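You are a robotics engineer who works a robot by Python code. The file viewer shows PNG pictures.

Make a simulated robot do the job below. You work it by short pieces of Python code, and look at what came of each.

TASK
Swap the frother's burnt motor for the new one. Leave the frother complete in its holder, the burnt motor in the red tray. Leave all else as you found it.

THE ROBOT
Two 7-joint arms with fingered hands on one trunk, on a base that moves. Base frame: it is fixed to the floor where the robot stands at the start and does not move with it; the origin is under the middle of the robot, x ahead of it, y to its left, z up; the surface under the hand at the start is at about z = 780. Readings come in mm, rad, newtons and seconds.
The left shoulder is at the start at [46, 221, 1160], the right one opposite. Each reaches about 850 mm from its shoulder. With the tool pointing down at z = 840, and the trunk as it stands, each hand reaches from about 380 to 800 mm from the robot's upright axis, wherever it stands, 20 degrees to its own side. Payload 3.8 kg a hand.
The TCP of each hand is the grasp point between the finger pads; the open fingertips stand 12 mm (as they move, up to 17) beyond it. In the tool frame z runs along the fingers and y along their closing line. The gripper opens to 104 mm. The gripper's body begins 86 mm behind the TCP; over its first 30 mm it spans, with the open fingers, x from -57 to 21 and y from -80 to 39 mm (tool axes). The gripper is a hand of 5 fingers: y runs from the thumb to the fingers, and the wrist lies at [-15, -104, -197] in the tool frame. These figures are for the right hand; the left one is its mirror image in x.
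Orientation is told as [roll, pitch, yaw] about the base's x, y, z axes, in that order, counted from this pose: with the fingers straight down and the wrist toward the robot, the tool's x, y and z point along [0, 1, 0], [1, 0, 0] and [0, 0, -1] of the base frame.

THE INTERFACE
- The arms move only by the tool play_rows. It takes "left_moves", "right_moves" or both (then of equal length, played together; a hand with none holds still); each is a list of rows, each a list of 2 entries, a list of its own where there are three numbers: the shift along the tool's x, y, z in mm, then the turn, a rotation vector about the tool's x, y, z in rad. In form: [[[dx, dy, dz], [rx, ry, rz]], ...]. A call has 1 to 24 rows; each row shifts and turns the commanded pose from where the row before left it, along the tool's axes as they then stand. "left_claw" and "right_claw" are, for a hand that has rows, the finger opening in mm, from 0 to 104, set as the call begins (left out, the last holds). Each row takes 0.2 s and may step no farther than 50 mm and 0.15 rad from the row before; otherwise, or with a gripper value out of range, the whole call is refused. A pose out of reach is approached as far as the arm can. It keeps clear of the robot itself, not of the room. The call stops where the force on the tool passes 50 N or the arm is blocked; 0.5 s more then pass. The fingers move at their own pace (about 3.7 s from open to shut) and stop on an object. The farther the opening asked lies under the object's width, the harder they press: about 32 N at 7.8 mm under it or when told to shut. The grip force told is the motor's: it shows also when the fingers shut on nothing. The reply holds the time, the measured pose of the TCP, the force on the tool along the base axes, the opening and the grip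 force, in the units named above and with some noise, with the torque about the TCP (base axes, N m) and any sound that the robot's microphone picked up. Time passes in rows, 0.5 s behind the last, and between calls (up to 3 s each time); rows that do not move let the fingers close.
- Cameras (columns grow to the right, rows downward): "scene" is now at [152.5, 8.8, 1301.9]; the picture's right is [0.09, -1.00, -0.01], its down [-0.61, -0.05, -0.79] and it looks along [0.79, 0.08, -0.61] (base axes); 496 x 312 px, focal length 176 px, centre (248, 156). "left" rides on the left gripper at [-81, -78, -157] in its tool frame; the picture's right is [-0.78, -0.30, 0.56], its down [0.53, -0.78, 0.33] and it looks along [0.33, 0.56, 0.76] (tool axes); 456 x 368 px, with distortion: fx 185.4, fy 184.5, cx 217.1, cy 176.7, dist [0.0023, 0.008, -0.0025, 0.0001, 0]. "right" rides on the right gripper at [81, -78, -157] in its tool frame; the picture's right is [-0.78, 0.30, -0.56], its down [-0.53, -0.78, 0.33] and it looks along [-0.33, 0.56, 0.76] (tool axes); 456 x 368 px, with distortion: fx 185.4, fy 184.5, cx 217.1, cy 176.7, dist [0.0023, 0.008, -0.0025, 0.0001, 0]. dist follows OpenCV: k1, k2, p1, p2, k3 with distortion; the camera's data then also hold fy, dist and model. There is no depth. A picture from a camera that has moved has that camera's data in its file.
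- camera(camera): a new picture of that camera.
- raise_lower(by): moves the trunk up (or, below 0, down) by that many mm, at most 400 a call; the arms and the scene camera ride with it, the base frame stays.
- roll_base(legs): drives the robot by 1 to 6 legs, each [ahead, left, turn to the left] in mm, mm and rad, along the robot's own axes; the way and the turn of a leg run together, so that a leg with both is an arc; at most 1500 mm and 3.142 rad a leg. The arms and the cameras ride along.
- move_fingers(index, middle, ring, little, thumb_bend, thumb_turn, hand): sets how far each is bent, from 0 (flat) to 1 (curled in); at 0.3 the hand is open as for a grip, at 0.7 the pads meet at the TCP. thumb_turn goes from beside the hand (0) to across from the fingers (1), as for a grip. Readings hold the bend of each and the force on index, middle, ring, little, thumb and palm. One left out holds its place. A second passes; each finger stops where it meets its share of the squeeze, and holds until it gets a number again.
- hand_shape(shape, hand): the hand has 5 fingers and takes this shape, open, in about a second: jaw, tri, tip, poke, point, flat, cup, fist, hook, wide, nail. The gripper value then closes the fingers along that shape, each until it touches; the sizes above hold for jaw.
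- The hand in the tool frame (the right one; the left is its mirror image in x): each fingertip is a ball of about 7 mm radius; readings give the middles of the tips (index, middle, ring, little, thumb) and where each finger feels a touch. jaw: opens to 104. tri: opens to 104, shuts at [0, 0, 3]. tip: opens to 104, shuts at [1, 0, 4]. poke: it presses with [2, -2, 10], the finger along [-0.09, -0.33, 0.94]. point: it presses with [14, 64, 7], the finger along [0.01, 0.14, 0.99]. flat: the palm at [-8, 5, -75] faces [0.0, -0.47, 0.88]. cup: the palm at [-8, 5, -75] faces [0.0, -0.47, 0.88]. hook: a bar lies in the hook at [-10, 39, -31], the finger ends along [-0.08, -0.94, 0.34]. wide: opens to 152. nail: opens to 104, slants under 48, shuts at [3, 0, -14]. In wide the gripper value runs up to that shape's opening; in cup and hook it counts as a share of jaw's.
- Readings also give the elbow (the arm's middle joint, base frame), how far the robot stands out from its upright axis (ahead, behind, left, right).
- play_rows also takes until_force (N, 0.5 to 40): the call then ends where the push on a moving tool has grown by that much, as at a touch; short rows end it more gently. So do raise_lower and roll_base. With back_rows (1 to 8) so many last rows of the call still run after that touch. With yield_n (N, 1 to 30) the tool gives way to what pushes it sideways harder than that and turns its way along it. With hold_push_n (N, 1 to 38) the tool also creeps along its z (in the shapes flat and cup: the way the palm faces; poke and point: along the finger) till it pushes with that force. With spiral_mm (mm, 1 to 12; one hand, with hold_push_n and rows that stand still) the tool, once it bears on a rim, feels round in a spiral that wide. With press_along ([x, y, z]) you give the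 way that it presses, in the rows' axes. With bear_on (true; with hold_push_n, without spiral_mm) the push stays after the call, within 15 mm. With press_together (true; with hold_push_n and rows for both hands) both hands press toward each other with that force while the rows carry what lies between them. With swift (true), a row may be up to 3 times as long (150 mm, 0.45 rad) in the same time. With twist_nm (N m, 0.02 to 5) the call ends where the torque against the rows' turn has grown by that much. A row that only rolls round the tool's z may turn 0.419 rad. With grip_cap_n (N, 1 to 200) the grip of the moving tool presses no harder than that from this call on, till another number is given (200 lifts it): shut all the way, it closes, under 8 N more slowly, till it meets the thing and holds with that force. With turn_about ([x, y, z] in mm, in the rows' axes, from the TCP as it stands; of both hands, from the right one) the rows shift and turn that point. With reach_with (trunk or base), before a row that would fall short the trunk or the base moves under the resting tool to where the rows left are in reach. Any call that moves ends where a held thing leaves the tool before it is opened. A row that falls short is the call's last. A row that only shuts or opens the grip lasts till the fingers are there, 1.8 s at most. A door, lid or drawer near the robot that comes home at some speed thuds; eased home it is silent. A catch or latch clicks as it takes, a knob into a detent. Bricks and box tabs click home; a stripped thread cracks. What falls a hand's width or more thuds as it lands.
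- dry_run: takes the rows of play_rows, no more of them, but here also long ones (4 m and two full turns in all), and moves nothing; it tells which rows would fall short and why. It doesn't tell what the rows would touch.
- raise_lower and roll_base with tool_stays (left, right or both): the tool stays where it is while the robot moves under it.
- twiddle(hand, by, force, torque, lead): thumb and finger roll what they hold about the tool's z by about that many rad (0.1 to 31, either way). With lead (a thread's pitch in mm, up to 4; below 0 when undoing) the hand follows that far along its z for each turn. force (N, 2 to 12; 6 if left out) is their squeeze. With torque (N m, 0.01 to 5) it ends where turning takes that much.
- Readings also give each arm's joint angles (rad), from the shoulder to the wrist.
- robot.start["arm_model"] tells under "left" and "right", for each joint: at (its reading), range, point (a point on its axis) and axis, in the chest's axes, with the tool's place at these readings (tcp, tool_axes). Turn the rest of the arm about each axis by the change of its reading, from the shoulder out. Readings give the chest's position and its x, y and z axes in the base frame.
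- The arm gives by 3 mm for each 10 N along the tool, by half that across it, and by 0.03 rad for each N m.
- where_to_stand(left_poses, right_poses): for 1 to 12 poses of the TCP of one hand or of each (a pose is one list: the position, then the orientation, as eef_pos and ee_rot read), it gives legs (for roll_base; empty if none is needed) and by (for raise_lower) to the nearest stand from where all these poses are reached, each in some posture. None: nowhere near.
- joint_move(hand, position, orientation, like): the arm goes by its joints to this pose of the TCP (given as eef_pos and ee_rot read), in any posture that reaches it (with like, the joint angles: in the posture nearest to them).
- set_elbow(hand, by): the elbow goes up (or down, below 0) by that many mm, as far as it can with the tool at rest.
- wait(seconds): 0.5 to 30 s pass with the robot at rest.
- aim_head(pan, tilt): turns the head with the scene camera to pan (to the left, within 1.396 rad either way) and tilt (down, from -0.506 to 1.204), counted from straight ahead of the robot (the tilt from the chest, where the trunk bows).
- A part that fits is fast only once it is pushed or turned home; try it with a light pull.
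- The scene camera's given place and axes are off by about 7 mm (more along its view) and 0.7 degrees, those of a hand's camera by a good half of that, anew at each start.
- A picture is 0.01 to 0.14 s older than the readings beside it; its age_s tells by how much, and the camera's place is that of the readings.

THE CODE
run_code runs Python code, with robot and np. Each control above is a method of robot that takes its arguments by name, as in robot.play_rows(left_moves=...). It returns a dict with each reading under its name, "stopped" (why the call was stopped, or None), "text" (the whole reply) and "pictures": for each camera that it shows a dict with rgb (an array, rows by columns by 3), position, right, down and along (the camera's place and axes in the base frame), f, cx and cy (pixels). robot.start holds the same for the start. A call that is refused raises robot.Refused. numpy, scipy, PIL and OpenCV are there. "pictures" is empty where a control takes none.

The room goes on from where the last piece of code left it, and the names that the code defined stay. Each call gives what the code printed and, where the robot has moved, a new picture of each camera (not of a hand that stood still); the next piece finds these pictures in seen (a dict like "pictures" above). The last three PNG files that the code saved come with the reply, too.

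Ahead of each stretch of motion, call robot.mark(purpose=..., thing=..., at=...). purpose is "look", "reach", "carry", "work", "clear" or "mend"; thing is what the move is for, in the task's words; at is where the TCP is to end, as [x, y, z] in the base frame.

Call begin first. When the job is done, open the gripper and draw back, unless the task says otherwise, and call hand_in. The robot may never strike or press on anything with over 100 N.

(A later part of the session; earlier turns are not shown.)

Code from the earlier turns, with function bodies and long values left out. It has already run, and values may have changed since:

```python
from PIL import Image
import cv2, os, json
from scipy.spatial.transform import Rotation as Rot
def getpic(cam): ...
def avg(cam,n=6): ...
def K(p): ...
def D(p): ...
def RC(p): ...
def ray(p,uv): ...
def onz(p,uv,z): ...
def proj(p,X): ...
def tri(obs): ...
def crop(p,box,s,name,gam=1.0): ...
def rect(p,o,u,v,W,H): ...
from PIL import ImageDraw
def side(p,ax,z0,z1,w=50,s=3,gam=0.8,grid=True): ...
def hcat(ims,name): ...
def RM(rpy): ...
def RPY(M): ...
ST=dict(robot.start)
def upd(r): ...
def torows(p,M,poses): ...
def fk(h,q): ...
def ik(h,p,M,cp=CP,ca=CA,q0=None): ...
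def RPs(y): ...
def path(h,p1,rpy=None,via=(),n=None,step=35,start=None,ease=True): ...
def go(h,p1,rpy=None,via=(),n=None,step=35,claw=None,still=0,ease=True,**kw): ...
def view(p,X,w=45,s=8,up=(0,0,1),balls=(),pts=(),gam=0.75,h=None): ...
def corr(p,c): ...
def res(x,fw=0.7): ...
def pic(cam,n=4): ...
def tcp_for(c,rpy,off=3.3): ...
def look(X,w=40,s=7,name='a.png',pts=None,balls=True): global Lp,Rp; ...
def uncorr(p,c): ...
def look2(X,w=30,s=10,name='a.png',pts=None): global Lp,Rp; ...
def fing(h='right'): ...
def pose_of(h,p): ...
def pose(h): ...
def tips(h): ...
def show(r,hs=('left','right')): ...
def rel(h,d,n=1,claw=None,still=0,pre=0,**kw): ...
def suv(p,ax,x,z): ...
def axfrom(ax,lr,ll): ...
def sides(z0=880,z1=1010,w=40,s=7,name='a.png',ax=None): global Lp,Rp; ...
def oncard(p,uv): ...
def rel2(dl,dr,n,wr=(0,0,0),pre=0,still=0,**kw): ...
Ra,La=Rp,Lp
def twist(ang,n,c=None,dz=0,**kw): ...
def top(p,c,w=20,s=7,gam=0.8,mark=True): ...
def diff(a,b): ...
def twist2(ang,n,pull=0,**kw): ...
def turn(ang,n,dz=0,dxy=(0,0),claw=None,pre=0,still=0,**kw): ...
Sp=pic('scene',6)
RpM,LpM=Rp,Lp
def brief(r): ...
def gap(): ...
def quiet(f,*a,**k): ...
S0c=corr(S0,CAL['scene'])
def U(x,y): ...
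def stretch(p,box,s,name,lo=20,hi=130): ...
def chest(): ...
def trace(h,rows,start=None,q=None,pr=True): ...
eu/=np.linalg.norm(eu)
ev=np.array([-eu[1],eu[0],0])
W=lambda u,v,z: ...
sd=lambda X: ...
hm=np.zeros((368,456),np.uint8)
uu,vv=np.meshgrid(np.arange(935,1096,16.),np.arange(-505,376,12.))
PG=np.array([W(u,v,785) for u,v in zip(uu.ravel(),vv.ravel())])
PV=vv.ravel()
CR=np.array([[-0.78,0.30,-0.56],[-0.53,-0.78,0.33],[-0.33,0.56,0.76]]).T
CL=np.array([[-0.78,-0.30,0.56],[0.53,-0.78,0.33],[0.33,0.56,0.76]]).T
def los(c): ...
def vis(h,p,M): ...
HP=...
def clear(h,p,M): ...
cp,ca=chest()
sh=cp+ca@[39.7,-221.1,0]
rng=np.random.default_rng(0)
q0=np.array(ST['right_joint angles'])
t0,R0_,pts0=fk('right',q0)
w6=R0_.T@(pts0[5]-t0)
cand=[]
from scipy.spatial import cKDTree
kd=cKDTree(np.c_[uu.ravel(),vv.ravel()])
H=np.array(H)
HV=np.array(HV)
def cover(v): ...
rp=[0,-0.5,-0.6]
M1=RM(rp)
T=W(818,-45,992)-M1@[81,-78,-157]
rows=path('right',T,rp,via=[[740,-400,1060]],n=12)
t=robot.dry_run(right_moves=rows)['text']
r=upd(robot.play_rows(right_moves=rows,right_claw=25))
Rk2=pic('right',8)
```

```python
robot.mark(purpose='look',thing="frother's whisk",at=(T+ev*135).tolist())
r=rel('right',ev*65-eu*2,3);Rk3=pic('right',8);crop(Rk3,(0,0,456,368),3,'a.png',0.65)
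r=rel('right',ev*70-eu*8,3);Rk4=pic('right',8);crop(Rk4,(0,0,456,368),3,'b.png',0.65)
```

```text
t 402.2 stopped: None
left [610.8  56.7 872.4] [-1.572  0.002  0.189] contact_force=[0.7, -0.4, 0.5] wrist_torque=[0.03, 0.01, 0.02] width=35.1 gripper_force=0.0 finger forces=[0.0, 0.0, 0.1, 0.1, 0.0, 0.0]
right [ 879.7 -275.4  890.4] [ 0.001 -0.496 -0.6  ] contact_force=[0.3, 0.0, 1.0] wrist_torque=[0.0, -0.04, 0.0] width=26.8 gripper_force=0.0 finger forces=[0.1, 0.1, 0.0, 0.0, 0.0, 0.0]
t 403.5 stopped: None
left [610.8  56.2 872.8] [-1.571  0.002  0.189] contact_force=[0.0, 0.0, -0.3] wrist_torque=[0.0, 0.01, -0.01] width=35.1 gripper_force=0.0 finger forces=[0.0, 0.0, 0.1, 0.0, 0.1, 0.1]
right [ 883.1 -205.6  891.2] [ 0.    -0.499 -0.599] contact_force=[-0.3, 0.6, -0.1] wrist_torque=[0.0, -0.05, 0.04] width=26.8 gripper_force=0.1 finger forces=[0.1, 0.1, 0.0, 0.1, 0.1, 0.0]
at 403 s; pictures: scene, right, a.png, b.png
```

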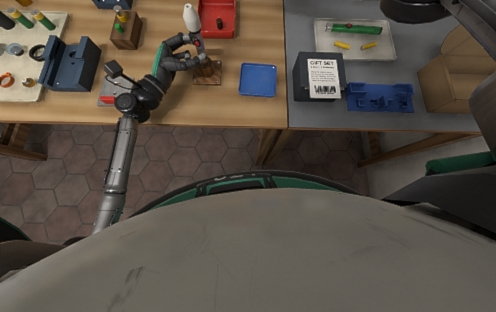

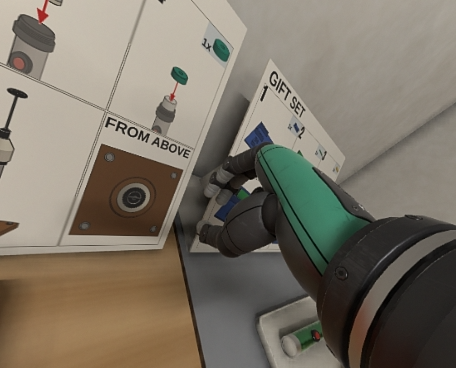

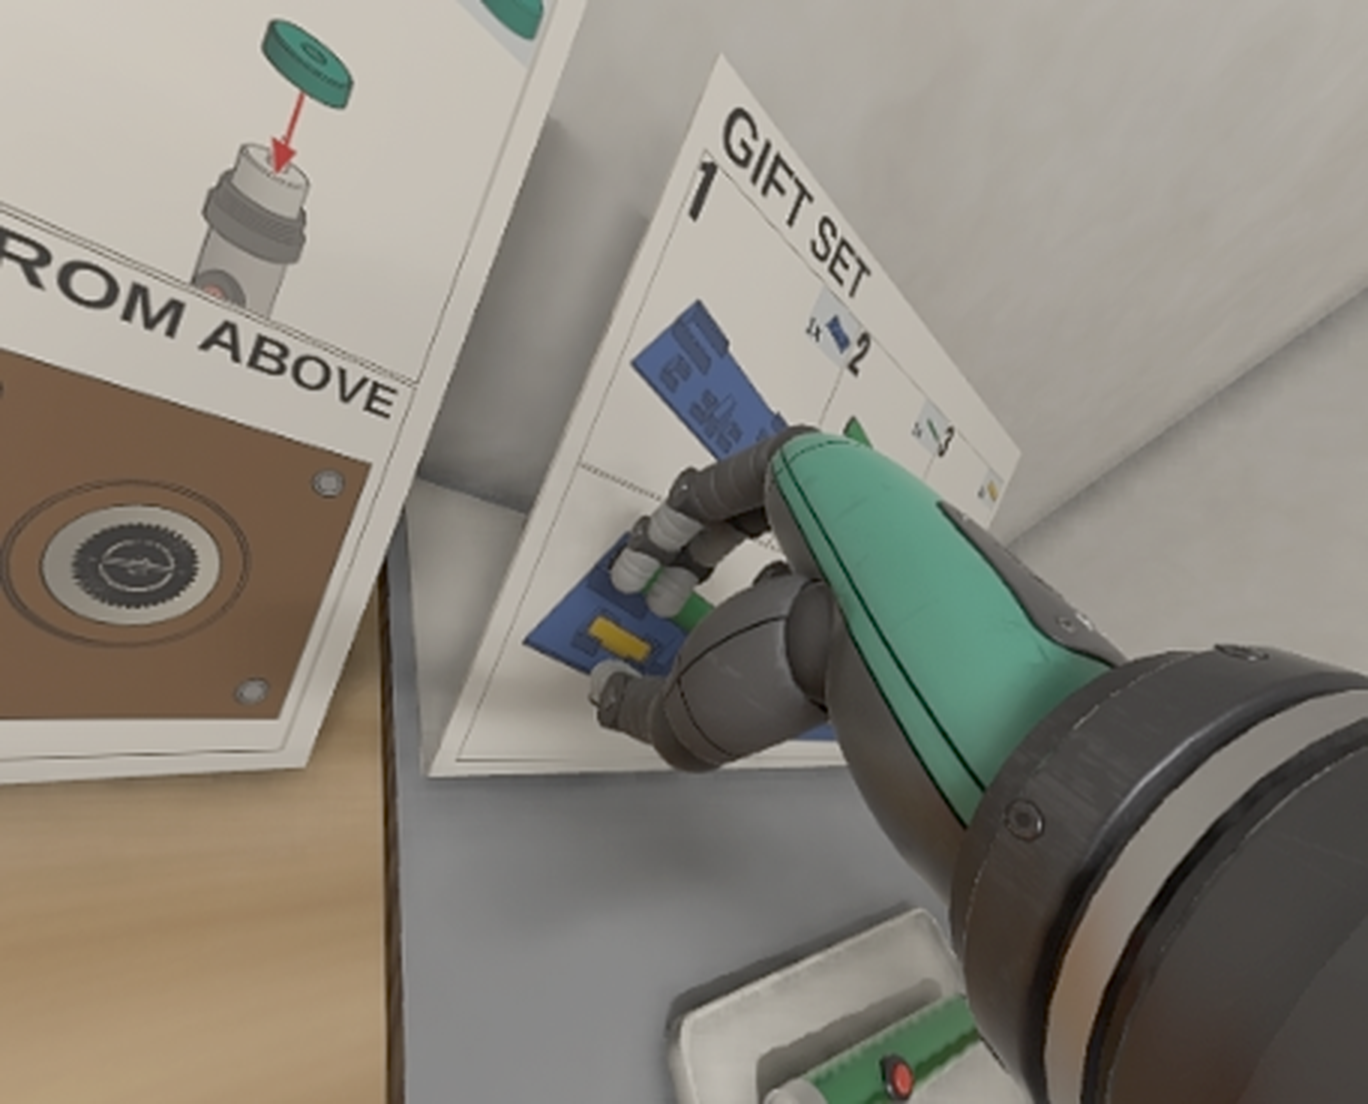

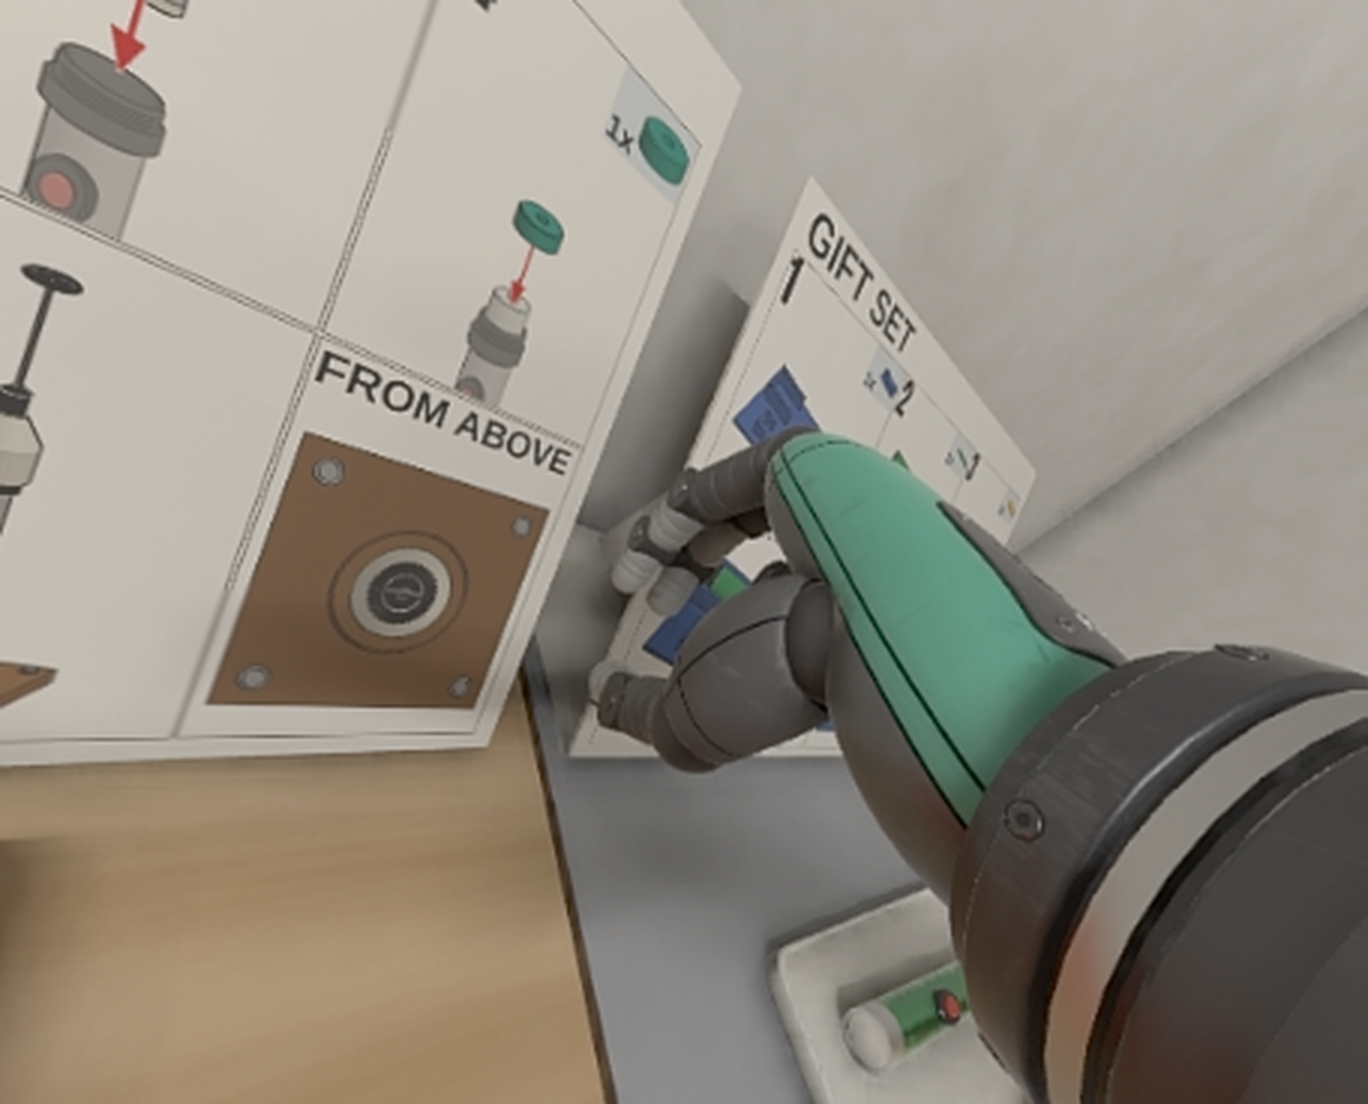

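```python
def bestpose(rp,v_,mc=28,h='right'):
    cp,ca=chest();sg=1 if h=='right' else -1;sh=cp+ca@[39.7,-sg*221.1,0];M=RM(rp);best=None
    for u in range(640,1040,10):
        for z in range(860,1100,10):
            c=W(u,v_,z);p=c-M@[sg*81,-78,-157]
            if np.linalg.norm(p+M@(w6*[sg,1,1])-sh)>605 or clear(h,p,M)<mc:continue
            if best is None or sd(c)>best[0]:best=(sd(c),p,u,z)
    return best
for rp in ([0,-0.5,0.0],[0,-0.8,0.1],[-0.5,-0.7,0.3],[-0.6,-0.5,0.2],[-0.6,-0.5,0.5],[-0.9,-0.6,0.5],[-0.9,-0.3,0.3]):
    out=[]
    for v_ in(-130,-170,-210,-250):
        b=bestpose(rp,v_);out.append((v_,b[2],b[3],round(b[0]),float(cover(vis('right',b[1],RM(rp)))[HV>-46].mean().round(2))))
    print(rp,out)
```

```text
[0, -0.5, 0.0] [(-130, 770, 1010, -241, 0.38), (-170, 770, 1010, -241, 0.49), (-210, 770, 1010, -241, 0.59), (-250, 770, 1010, -241, 0.62)]
[0, -0.8, 0.1] [(-130, 750, 960, -232, 0.39), (-170, 750, 960, -232, 0.51), (-210, 750, 960, -232, 0.6), (-250, 750, 960, -232, 0.65)]
[-0.5, -0.7, 0.3] [(-130, 740, 910, -215, 0.41), (-170, 740, 910, -215, 0.52), (-210, 740, 910, -215, 0.61), (-250, 740, 910, -215, 0.41)]
[-0.6, -0.5, 0.2] [(-130, 770, 950, -210, 0.4), (-170, 770, 950, -210, 0.35), (-210, 770, 950, -210, 0.0), (-250, 770, 950, -210, 0.0)]
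[-0.6, -0.5, 0.5] [(-130, 750, 950, -227, 0.39), (-170, 750, 950, -227, 0.51), (-210, 750, 950, -227, 0.61), (-250, 750, 950, -227, 0.67)]
[-0.9, -0.6, 0.5] [(-130, 750, 880, -191, 0.42), (-170, 750, 880, -191, 0.49), (-210, 750, 880, -191, 0.0), (-250, 750, 880, -191, 0.0)]
[-0.9, -0.3, 0.3] [(-130, 750, 890, -196, 0.23), (-170, 750, 890, -196, 0.0), (-210, 750, 890, -196, 0.0), (-250, 750, 890, -196, 0.0)]
at 403 s; pictures: none, as the robot has not moved
```

```python
rp=[0,-0.5,0.0];M1=RM(rp);T=W(770,-175,1010)-M1@[81,-78,-157];print(T)
robot.mark(purpose='look',thing="frother's whisk",at=(T-ev*110).tolist())
p,M=pose('right')
rows=path('right',T,rp,via=[(p+T)/2-eu*30],n=7)
pp,MM=p,M
for d,w in rows:
    pp=pp+MM@np.array(d);MM=MM@Rot.from_rotvec(w).as_matrix();assert clear('right',pp,MM)>20
r=upd(robot.play_rows(right_moves=rows));show(r)
Rk5=pic('right',8);a=crop(Rk5,(0,0,300,300),3,'a.png',0.6)
r=rel('right',-ev*110,4);Rk6=pic('right',8);b=crop(Rk6,(0,0,300,300),3,'a.png',0.6);hcat([a,b],'a.png')
```

```text
[ 868.994 -393.257  909.615]
t 405.3 stopped: None
left [610.8  56.5 872.6] [-1.571  0.002  0.189] contact_force=[0.1, -0.6, 0.9] wrist_torque=[-0.02, 0.01, 0.02] width=35.1 gripper_force=0.1 finger forces=[0.0, 0.1, 0.0, 0.1, 0.0, 0.0]
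right [ 870.2 -392.1  908.9] [-0.001 -0.497 -0.   ] contact_force=[0.1, 0.4, -0.3] wrist_torque=[-0.04, -0.02, 0.01] width=26.8 gripper_force=0.1 finger forces=[0.1, 0.0, 0.0, 0.1, 0.0, 0.1]
t 406.7 stopped: None
left [610.8  56.6 872.6] [-1.571  0.002  0.189] contact_force=[-0.2, 0.0, -0.1] wrist_torque=[0.0, -0.02, -0.01] width=35.1 gripper_force=0.1 finger forces=[0.0, 0.0, 0.0, 0.0, 0.1, 0.0]
right [ 848.7 -500.4  910. ] [-0.    -0.498 -0.002] contact_force=[0.4, -0.4, -0.2] wrist_torque=[0.02, 0.0, 0.01] width=26.8 gripper_force=0.0 finger forces=[0.0, 0.0, 0.0, 0.0, 0.1, 0.1]
at 407 s; pictures: scene, right, a.png
```

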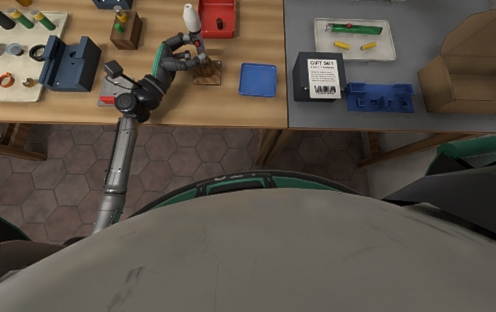

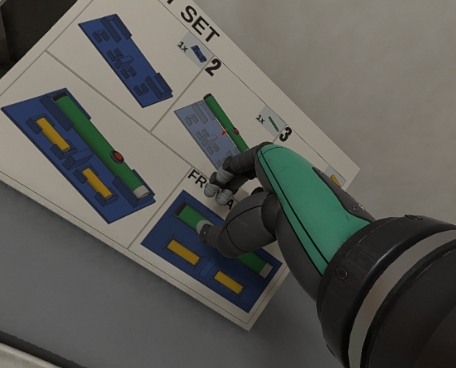

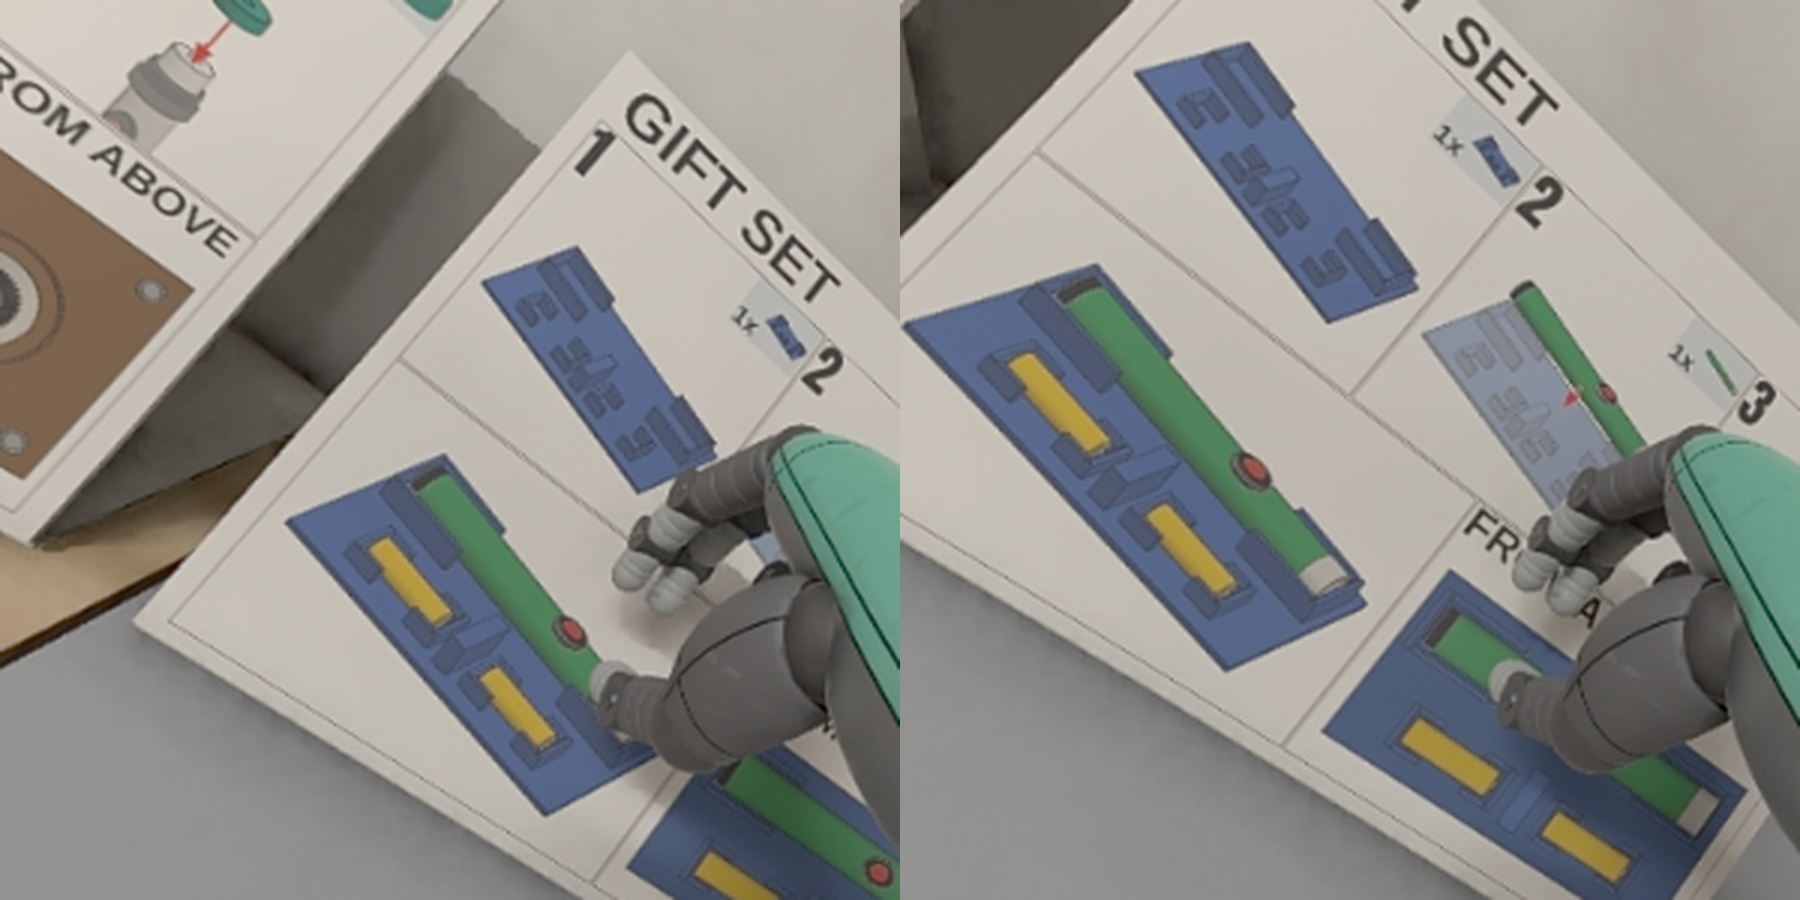

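```python
def sim(h,p,M,X):
    sg=1 if h=='right' else -1;c=p+M@[sg*81,-78,-157];q=(np.atleast_2d(X)-c)@(M@(CR if sg>0 else CL))
    x=217+185*q[:,0]/q[:,2];y=177+185*q[:,1]/q[:,2];ok=(q[:,2]>0)&(x>3)&(x<452)&(y>3)&(y<364);xm=x if sg>0 else 434-x
    return ok&(hm[np.clip(y,0,367).astype(int),np.clip(xm,0,455).astype(int)]==0)
A_=np.array([W(u,v,780) for u in(620,660,700) for v in range(-800,-480,40)])
B_=np.array([W(u,v,780) for u in(660,700,740) for v in range(-300,-80,30)])
F_=np.array([W(u,v,0) for u in range(-700,400,100) for v in range(-800,-250,100)])
cp,ca=chest();q0=np.array(ST['right_joint angles']);print(q0)
res=[]
for i in range(4000):
    rp=[rng.uniform(-.6,.6),rng.uniform(-.5,.7),rng.uniform(-1.8,2.6)];M=RM(rp);p=np.array([rng.uniform(350,750),rng.uniform(-560,-350),rng.uniform(1000,1200)])
    c=p+M@[81,-78,-157];d=np.linalg.norm(p+M@w6-sh)
    if d>600 or d<300:continue
    t=(c[2]-780)/c[2];fl=sim('right',p,M,F_)&((c+(F_-c)*t)@eu<420)
    res.append((sim('right',p,M,A_).mean()*(c@eu>640),sim('right',p,M,B_).mean()*(c@eu>620),fl.mean(),p,rp))
res.sort(key=lambda a:-(a[0]+a[1]+1.5*a[2]))
for a in res[:14]:
    q,e,pts=ik('right',a[3],RM(a[4]),cp,ca,q0);print(np.round(a[:3],2),a[3].round(),np.round(a[4],2),round(e,1),q.round(1))
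```

```text
[ 1.742  0.827 -2.316  0.738  0.546  0.208  1.515]
[1.   1.   0.73] [ 526. -433. 1188.] [-0.48  0.67 -0.91] 0.0 [ 2.7  0.8 -2.6  1.2  1.9 -2.   0.7]
[1.   0.96 0.73] [ 525. -477. 1184.] [0.47 0.07 2.58] 83.2 [ 2.7  0.9 -2.6  1.3 -1.   2.   0.9]
[1.   0.96 0.62] [ 564. -401. 1147.] [ 0.02 -0.07 -1.65] 0.0 [ 2.7  1.  -2.3  1.8  1.5 -2.   2.1]
[0.79 1.   0.67] [ 558. -465. 1189.] [-0.24  0.57 -1.01] 0.0 [ 2.6  1.  -2.2  1.1  1.7 -2.   0.8]
[1.   0.96 0.55] [ 660. -390. 1171.] [-0.24 -0.14 -1.62] 0.0 [ 2.4  0.5 -2.4  1.   1.6 -2.   1.7]
[0.71 1.   0.7 ] [ 548. -382. 1114.] [-0.2   0.33 -1.07] 0.0 [ 2.3  1.2 -1.8  1.7  1.5 -2.   1.4]
[1.   0.79 0.64] [ 499. -371. 1062.] [-0.47  0.45 -1.08] 0.0 [ 2.4  1.2 -2.2  1.8  1.6 -2.   1.4]
[0.79 1.   0.62] [ 515. -383. 1194.] [-0.04  0.63 -0.78] 0.0 [ 2.7  1.2 -2.1  1.5  1.9 -2.   1.1]
[1.   0.75 0.64] [ 516. -487. 1154.] [-0.39  0.66 -1.02] 92.9 [ 2.1  0.6 -2.6  0.  -1.1  2.   3. ]
[1.   1.   0.47] [ 538. -475. 1196.] [ 0.01  0.35 -1.41] 0.0 [ 2.8  1.2 -2.2  1.5  1.6 -2.   1.5]
[0.88 1.   0.55] [ 576. -432. 1172.] [-0.01  0.31 -1.35] 0.0 [ 2.5  1.2 -1.9  1.5  1.5 -2.   1.6]
[1.   0.67 0.68] [ 525. -350. 1122.] [-0.45  0.1  -1.07] 0.0 [ 2.7  0.9 -2.3  1.9  1.6 -2.   1.5]
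[0.83 0.71 0.76] [ 585. -438. 1176.] [0.41 0.38 0.65] 0.0 [ 2.3  1.  -1.9  0.8 -1.   1.9  2.7]
[1.   0.96 0.47] [ 565. -360. 1033.] [-0.12  0.06 -1.48] 0.0 [ 2.2  1.1 -2.   1.9  1.4 -2.   2.1]
at 407 s; pictures: none, as the robot has not moved
```

```python
T=np.array([570,-420,1135.]);rp=[-0.15,0.3,-1.15]
robot.mark(purpose='look',thing="frother's whisk",at=T.tolist())
rows=path('right',T,rp,via=[[740,-450,1020]],n=15)
_=trace('right',rows);t=robot.dry_run(right_moves=rows)['text'];print(t)
assert 'every row' in t
r=upd(robot.play_rows(right_moves=rows));show(r)
Rk7=pic('right',12);crop(Rk7,(0,0,456,368),3,'a.png',0.7);stretch(Rk7,(0,0,456,368),3,'b.png')
```

```text
[ 840. -496.  919.] err 0.0 elb [ 355. -436. 1161.] wr [ 657. -505. 1048.] cam [ 703. -410. 1025.] [ 1.8  0.9 -2.2  0.9 -0.2  0.1  2.2]
[ 827. -491.  931.] err 0.0 elb [ 355. -433. 1203.] wr [ 649. -492. 1067.] cam [ 699. -400. 1044.] [ 2.   0.9 -2.6  1.   0.1  0.   2.1]
[ 812. -484.  946.] err 0.0 elb [ 314. -465. 1127.] wr [ 641. -477. 1090.] cam [ 696. -387. 1066.] [ 1.4  1.1 -1.4  1.1  1.1 -0.5  0.5]
[ 793. -478.  963.] err 0.0 elb [ 303. -469. 1112.] wr [ 632. -460. 1116.] cam [ 692. -375. 1091.] [ 1.3  1.1 -1.1  1.3  0.9 -0.7  0.6]
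[ 773. -470.  981.] err 0.0 elb [ 297. -472. 1107.] wr [ 623. -444. 1144.] cam [ 688. -363. 1117.] [ 1.2  1.1 -0.9  1.4  0.9 -0.9  0.7]
[ 751. -463.  999.] err 0.0 elb [ 292. -478. 1126.] wr [ 615. -428. 1173.] cam [ 685. -353. 1144.] [ 1.3  1.2 -1.   1.5  0.9 -1.1  0.8]
[ 728. -456. 1019.] err 0.0 elb [ 289. -481. 1145.] wr [ 607. -414. 1202.] cam [ 682. -345. 1170.] [ 1.5  1.2 -1.2  1.5  0.9 -1.2  0.9]
[ 704. -449. 1038.] err 0.0 elb [ 288. -483. 1162.] wr [ 600. -402. 1230.] cam [ 679. -339. 1194.] [ 1.6  1.2 -1.3  1.6  1.  -1.4  1. ]
[ 680. -443. 1056.] err 0.0 elb [ 286. -483. 1179.] wr [ 593. -392. 1256.] cam [ 675. -336. 1216.] [ 1.8  1.2 -1.4  1.6  1.1 -1.5  1.1]
[ 657. -438. 1074.] err 0.0 elb [ 285. -482. 1193.] wr [ 588. -385. 1280.] cam [ 672. -335. 1236.] [ 1.9  1.2 -1.5  1.6  1.1 -1.6  1.1]
[ 635. -433. 1090.] err 0.0 elb [ 283. -481. 1207.] wr [ 582. -380. 1301.] cam [ 668. -336. 1254.] [ 2.   1.2 -1.6  1.6  1.2 -1.7  1.2]
[ 614. -428. 1105.] err 0.0 elb [ 281. -480. 1219.] wr [ 577. -377. 1319.] cam [ 663. -338. 1268.] [ 2.1  1.2 -1.7  1.6  1.3 -1.8  1.2]
[ 596. -425. 1117.] err 0.0 elb [ 279. -479. 1229.] wr [ 573. -376. 1334.] cam [ 659. -342. 1280.] [ 2.2  1.2 -1.7  1.6  1.3 -1.9  1.3]
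[ 581. -422. 1127.] err 0.0 elb [ 276. -478. 1237.] wr [ 569. -376. 1346.] cam [ 655. -345. 1289.] [ 2.3  1.2 -1.8  1.6  1.4 -2.   1.3]
[ 570. -420. 1135.] err 0.0 elb [ 274. -478. 1242.] wr [ 566. -376. 1354.] cam [ 651. -348. 1295.] [ 2.3  1.2 -1.8  1.6  1.4 -2.   1.4]
right hand would fall short: row 5, 6, 7, 8, 9, 10, 11, 12, 13, 14, 15 (row 5: joint 5, 7 at its end (1 is at the shoulder); short by 23.0 mm and 0.105 rad; another posture of the arm reaches the last pose; with reach_with the robot looks for a place from which the rows are in reach)
right fingertips at the last pose, as now bent (base frame): [[584.0, -433.0, 1121.0], [568.0, -441.0, 1124.0], [559.0, -437.0, 1191.0], [550.0, -442.0, 1198.0], [561.0, -403.0, 1135.0]]
Traceback (most recent call last):
  File "code140", line 5, in <module>
    assert 'every row' in t
           ^^^^^^^^^^^^^^^^
AssertionError
at 407 s; pictures: scene
```

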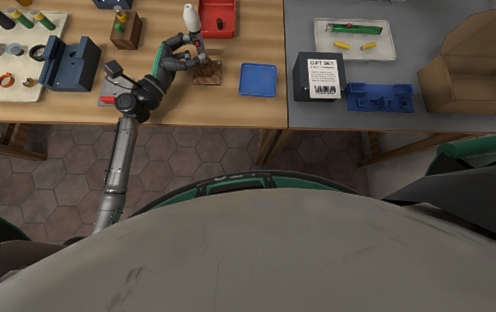

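```python
def jrows(h,T,rp,n,q1=None,pr=True):
    cp,ca=chest();q0=np.array(ST[h+'_joint angles']);q1,e,_=ik(h,T,RM(rp),cp,ca,q0 if q1 is None else q1);assert e<3,e
    p0,M0=pose(h);t,R,_=fk(h,q0);dp=p0-(cp+ca@t);dR=Rot.from_matrix(M0@(ca@R).T).as_rotvec();ps=[]
    for i in range(1,n+1):
        u=i/n;u=0.5*u+0.5*(3*u*u-2*u**3);t,R,pts=fk(h,q0+(q1-q0)*u)
        M=(Rot.from_rotvec(dR*(1-u))*Rot.from_matrix(ca@R)).as_matrix();p=cp+ca@t+dp*(1-u);ps.append((p,M))
        if pr:print(p.round(),'elb',(cp+ca@pts[3]).round(),'wr',(cp+ca@pts[5]).round(),'clr',round(clear(h,p,M)))
    return torows(p0,M0,ps)
rows=jrows('right',T,rp,16,q1=np.array([2.3,1.2,-1.8,1.6,1.4,-1.95,1.4]))
t=robot.dry_run(right_moves=rows)['text'];print(t);print(max(np.linalg.norm(x[0]) for x in rows),max(np.linalg.norm(x[1]) for x in rows))
```

```text
[ 853. -508.  923.] elb [ 369. -423. 1159.] wr [ 664. -510. 1042.] clr 31
[ 857. -516.  938.] elb [ 366. -426. 1165.] wr [ 666. -504. 1053.] clr 34
[ 858. -525.  954.] elb [ 362. -429. 1172.] wr [ 667. -497. 1068.] clr 41
[ 855. -534.  971.] elb [ 358. -433. 1180.] wr [ 668. -489. 1086.] clr 51
[ 848. -540.  987.] elb [ 352. -438. 1188.] wr [ 668. -479. 1106.] clr 64
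[ 835. -542. 1001.] elb [ 346. -442. 1196.] wr [ 667. -469. 1129.] clr 82
[ 818. -539. 1014.] elb [ 339. -447. 1204.] wr [ 664. -458. 1154.] clr 103
[ 797. -530. 1026.] elb [ 331. -451. 1211.] wr [ 659. -447. 1181.] clr 128
[ 772. -517. 1039.] elb [ 323. -456. 1218.] wr [ 651. -435. 1208.] clr 158
[ 743. -501. 1052.] elb [ 315. -460. 1224.] wr [ 642. -424. 1236.] clr 191
[ 712. -483. 1066.] elb [ 306. -464. 1229.] wr [ 630. -413. 1262.] clr 227
[ 680. -465. 1081.] elb [ 298. -468. 1233.] wr [ 617. -404. 1286.] clr 249
[ 648. -450. 1096.] elb [ 291. -471. 1237.] wr [ 603. -395. 1308.] clr 262
[ 618. -437. 1111.] elb [ 284. -474. 1239.] wr [ 590. -387. 1327.] clr 276
[ 592. -427. 1124.] elb [ 278. -476. 1241.] wr [ 577. -381. 1343.] clr 288
[ 570. -420. 1135.] elb [ 274. -478. 1242.] wr [ 566. -376. 1354.] clr 298
every row is in reach
right fingertips at the last pose, as now bent (base frame): [[584.0, -433.0, 1121.0], [568.0, -441.0, 1124.0], [559.0, -437.0, 1191.0], [550.0, -442.0, 1198.0], [561.0, -402.0, 1135.0]]
39.569361000528836 0.13226660682367028
at 407 s; pictures: scene
```

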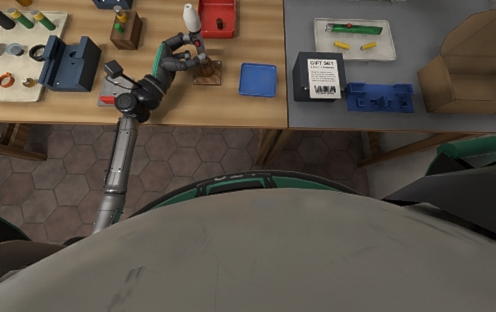

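```python
r=upd(robot.play_rows(right_moves=rows));show(r)
Rk7=pic('right',12);crop(Rk7,(0,0,456,368),3,'a.png',0.7);stretch(Rk7,(0,0,456,368),3,'b.png')
```

```text
t 410.4 stopped: None
left [610.7  56.4 872.6] [-1.571  0.002  0.189] contact_force=[0.3, -0.2, 0.7] wrist_torque=[0.03, 0.05, -0.01] width=35.1 gripper_force=0.1 finger forces=[0.0, 0.1, 0.0, 0.0, 0.0, 0.0]
right [ 569.5 -421.8 1133. ] [-0.147  0.298 -1.148] contact_force=[1.6, 0.1, -0.3] wrist_torque=[-0.02, 0.03, -0.03] width=26.8 gripper_force=0.1 finger forces=[0.1, 0.1, 0.1, 0.1, 0.0, 0.0]
at 410 s; pictures: scene, right, a.png, b.png
```

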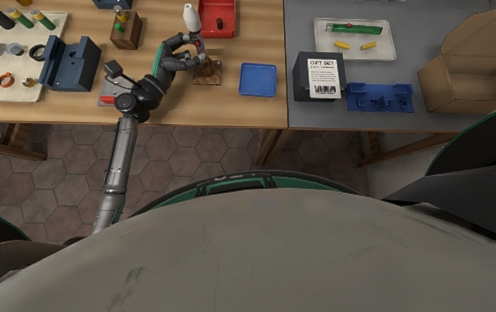

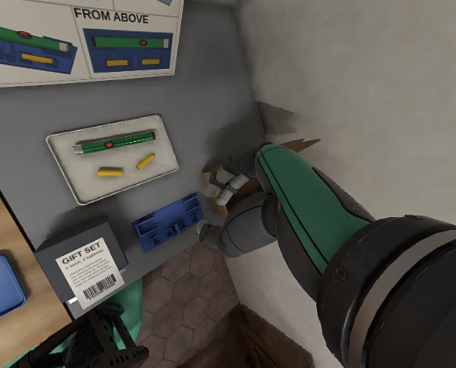

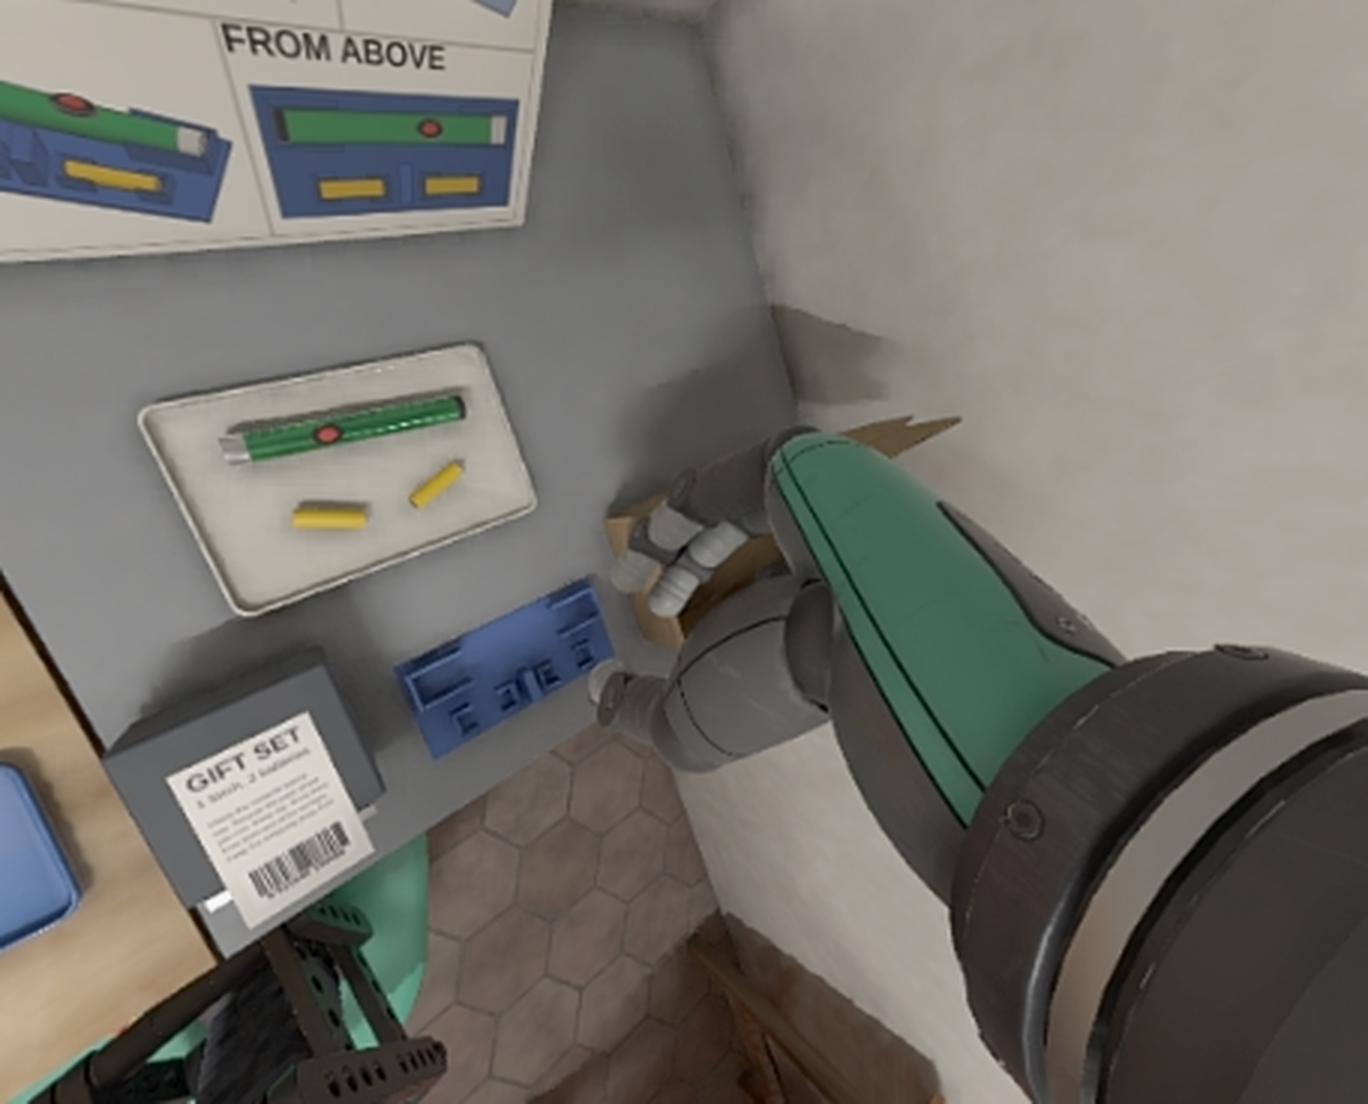

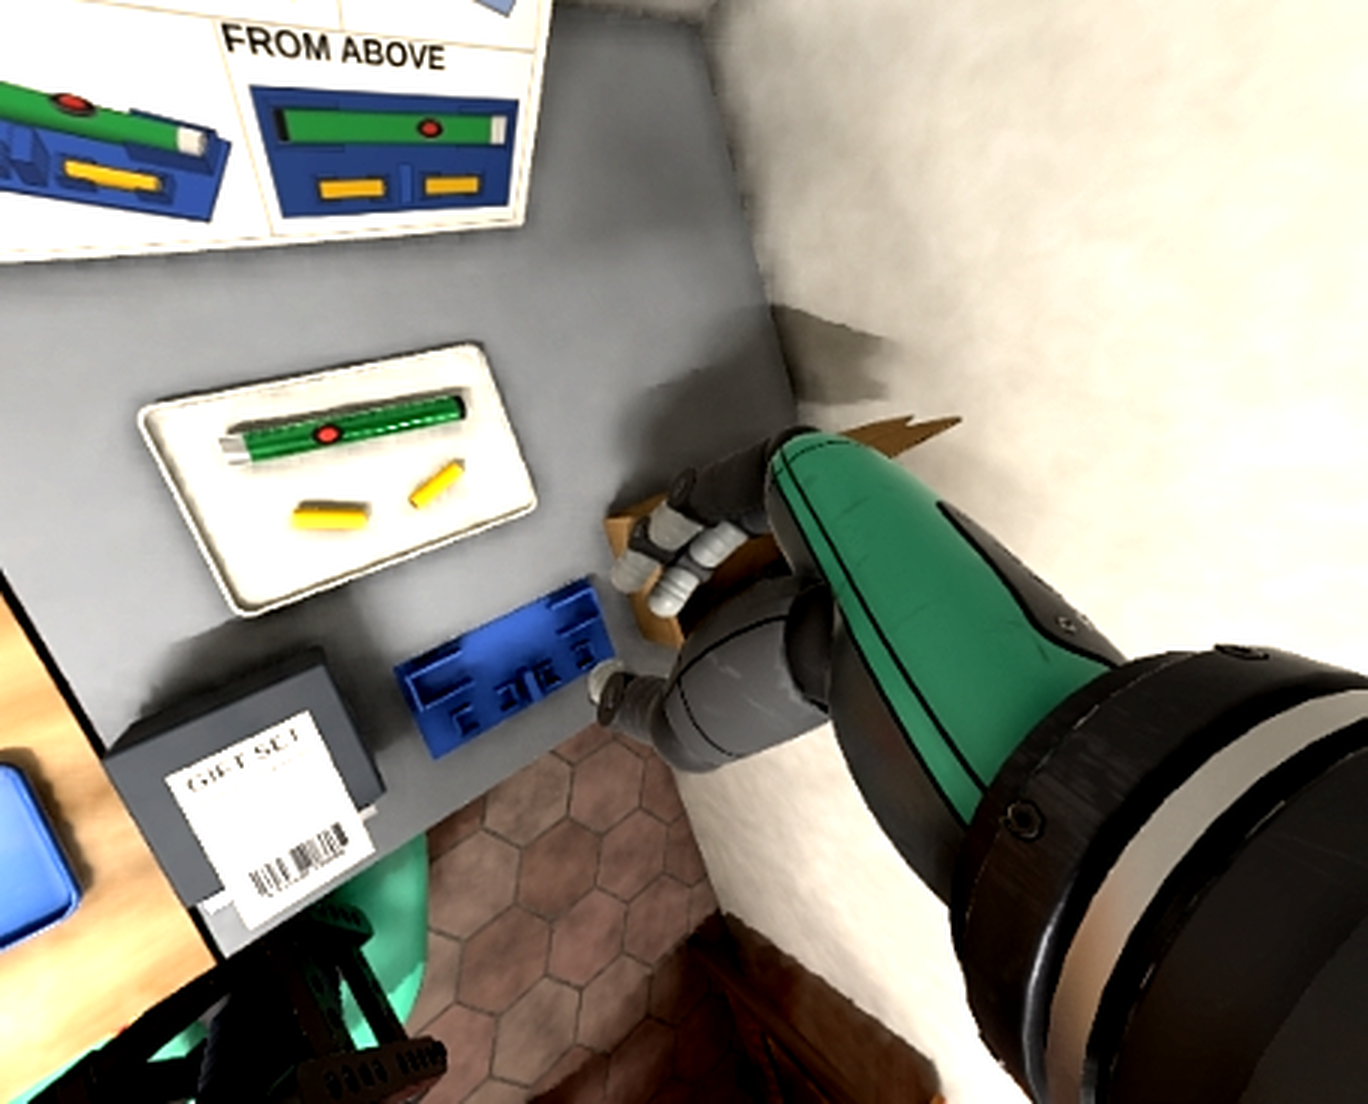

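```python
ims=[]
for n in ['Rbad','Lbad','R3','L3','Rc','Lc','Rb2','Lb2','Rcs','Lcs','Rh','Lh','Ra','La']:
    im=Image.fromarray(globals()[n]['rgb']).copy();ImageDraw.Draw(im).text((5,5),n,fill='yellow');ims.append(im)
o=Image.new('RGB',(456*4,368*4))
for i,im in enumerate(ims):o.paste(im,(456*(i%4),368*(i//4)))
o.save('a.png')
```

```text
at 410 s; pictures: a.png
```

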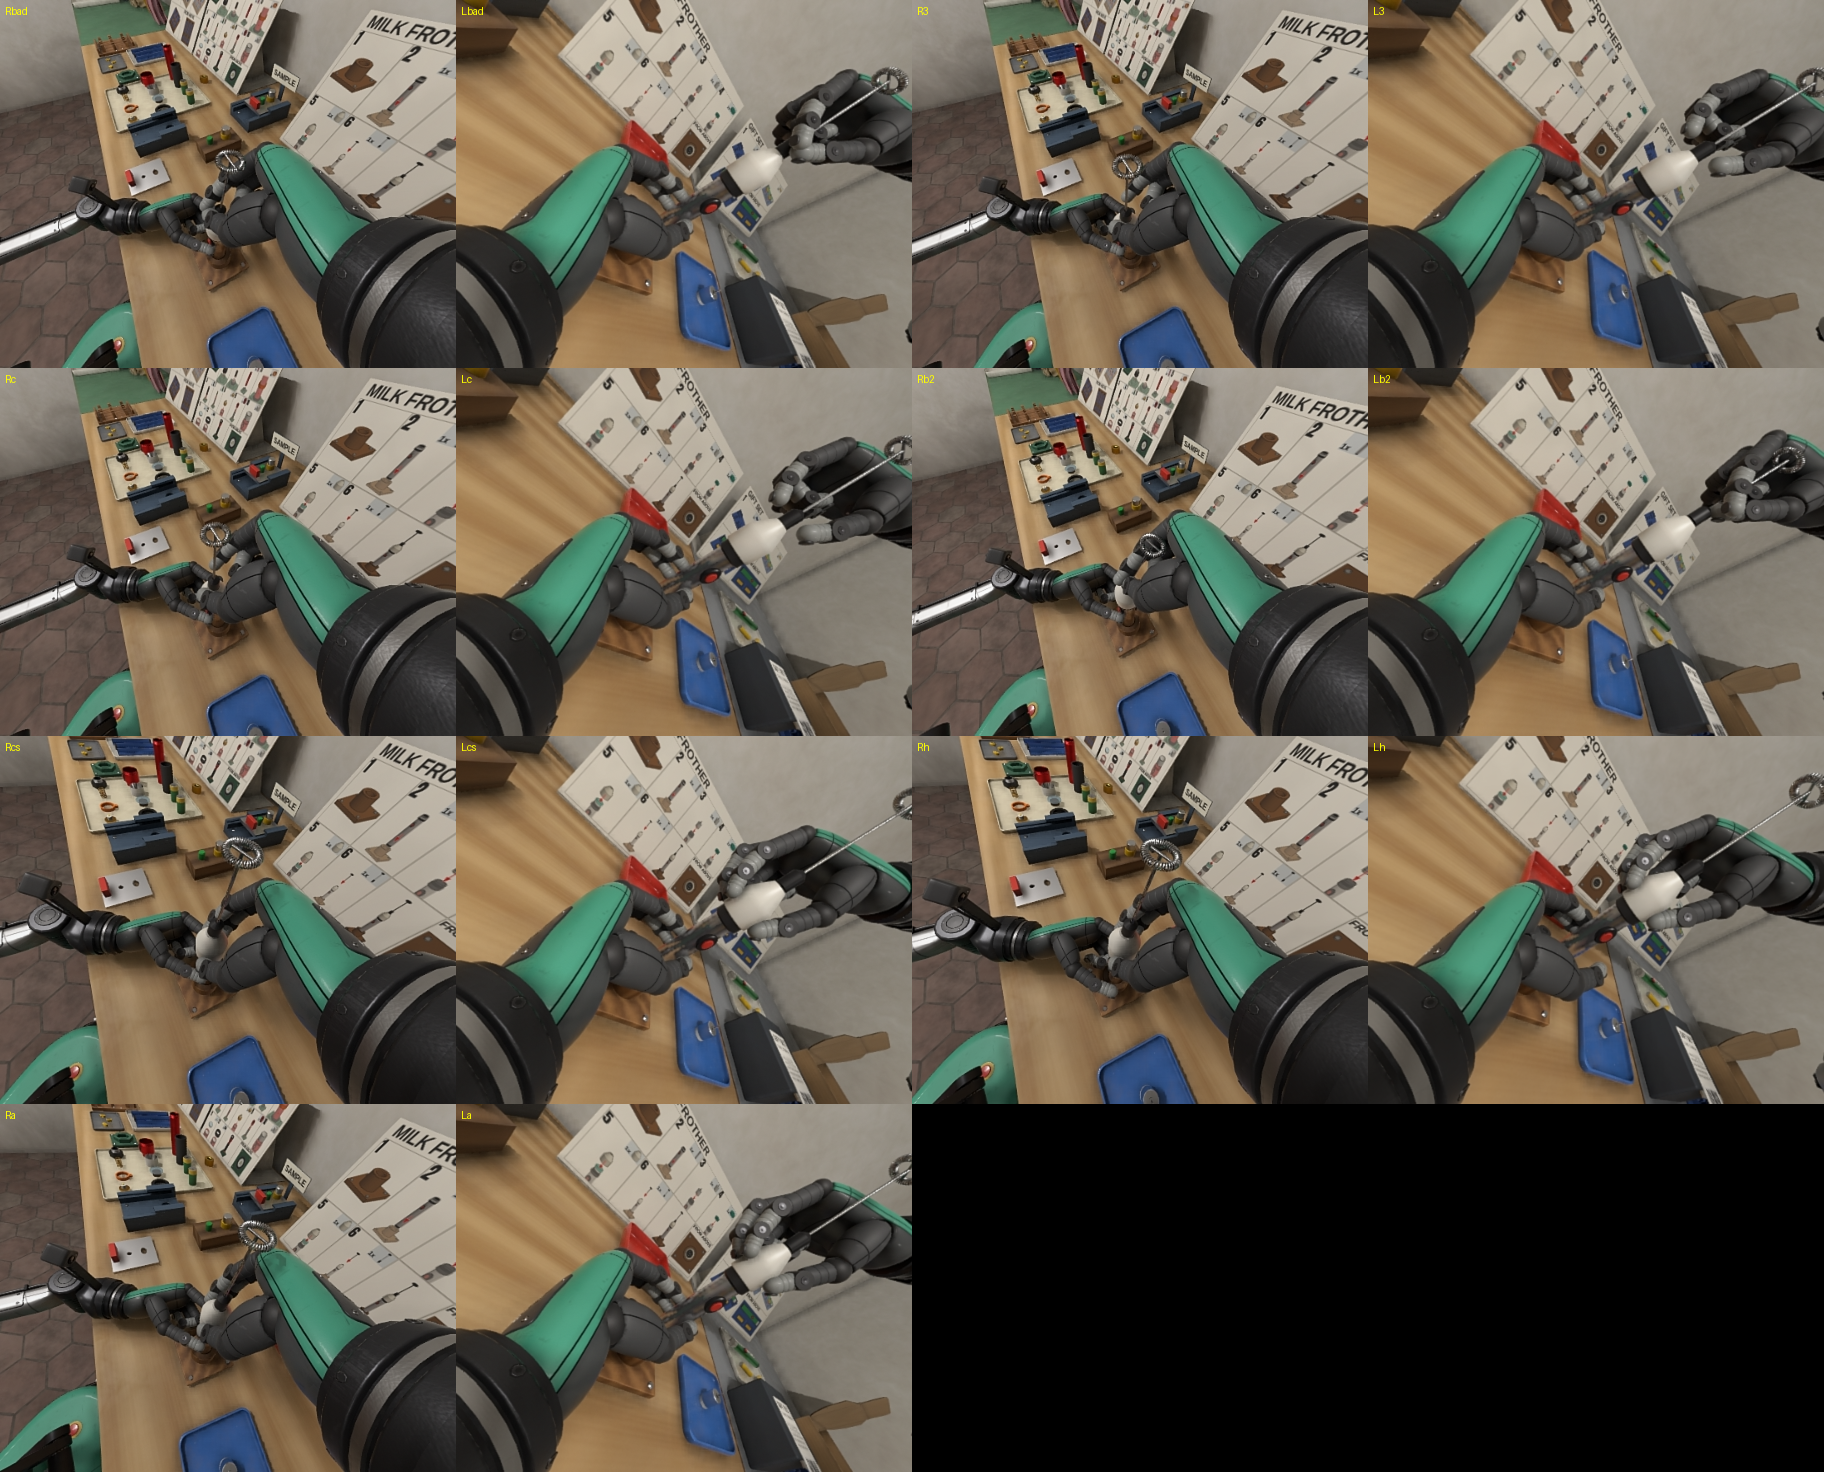

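```python
def plan(p,u0,u1,v0,v1,z,s=1.0,gam=0.7):
    o=W(u1,v1,z);a=rect(p,o,-ev*(v1-v0),-eu*(u1-u0),int((v1-v0)*s),int((u1-u0)*s));return Image.fromarray((255*(a/255.)**gam).astype(np.uint8))
hcat([plan(Ra,410,1110,200,1050,783,1.1),plan(RpM,410,1110,200,1050,783,1.1)],'a.png')
hcat([plan(S0c,410,1110,300,1400,783,.85),plan(Sp,410,1110,300,1400,783,.85)],'b.png')
```

```text
at 410 s; pictures: a.png, b.png
```

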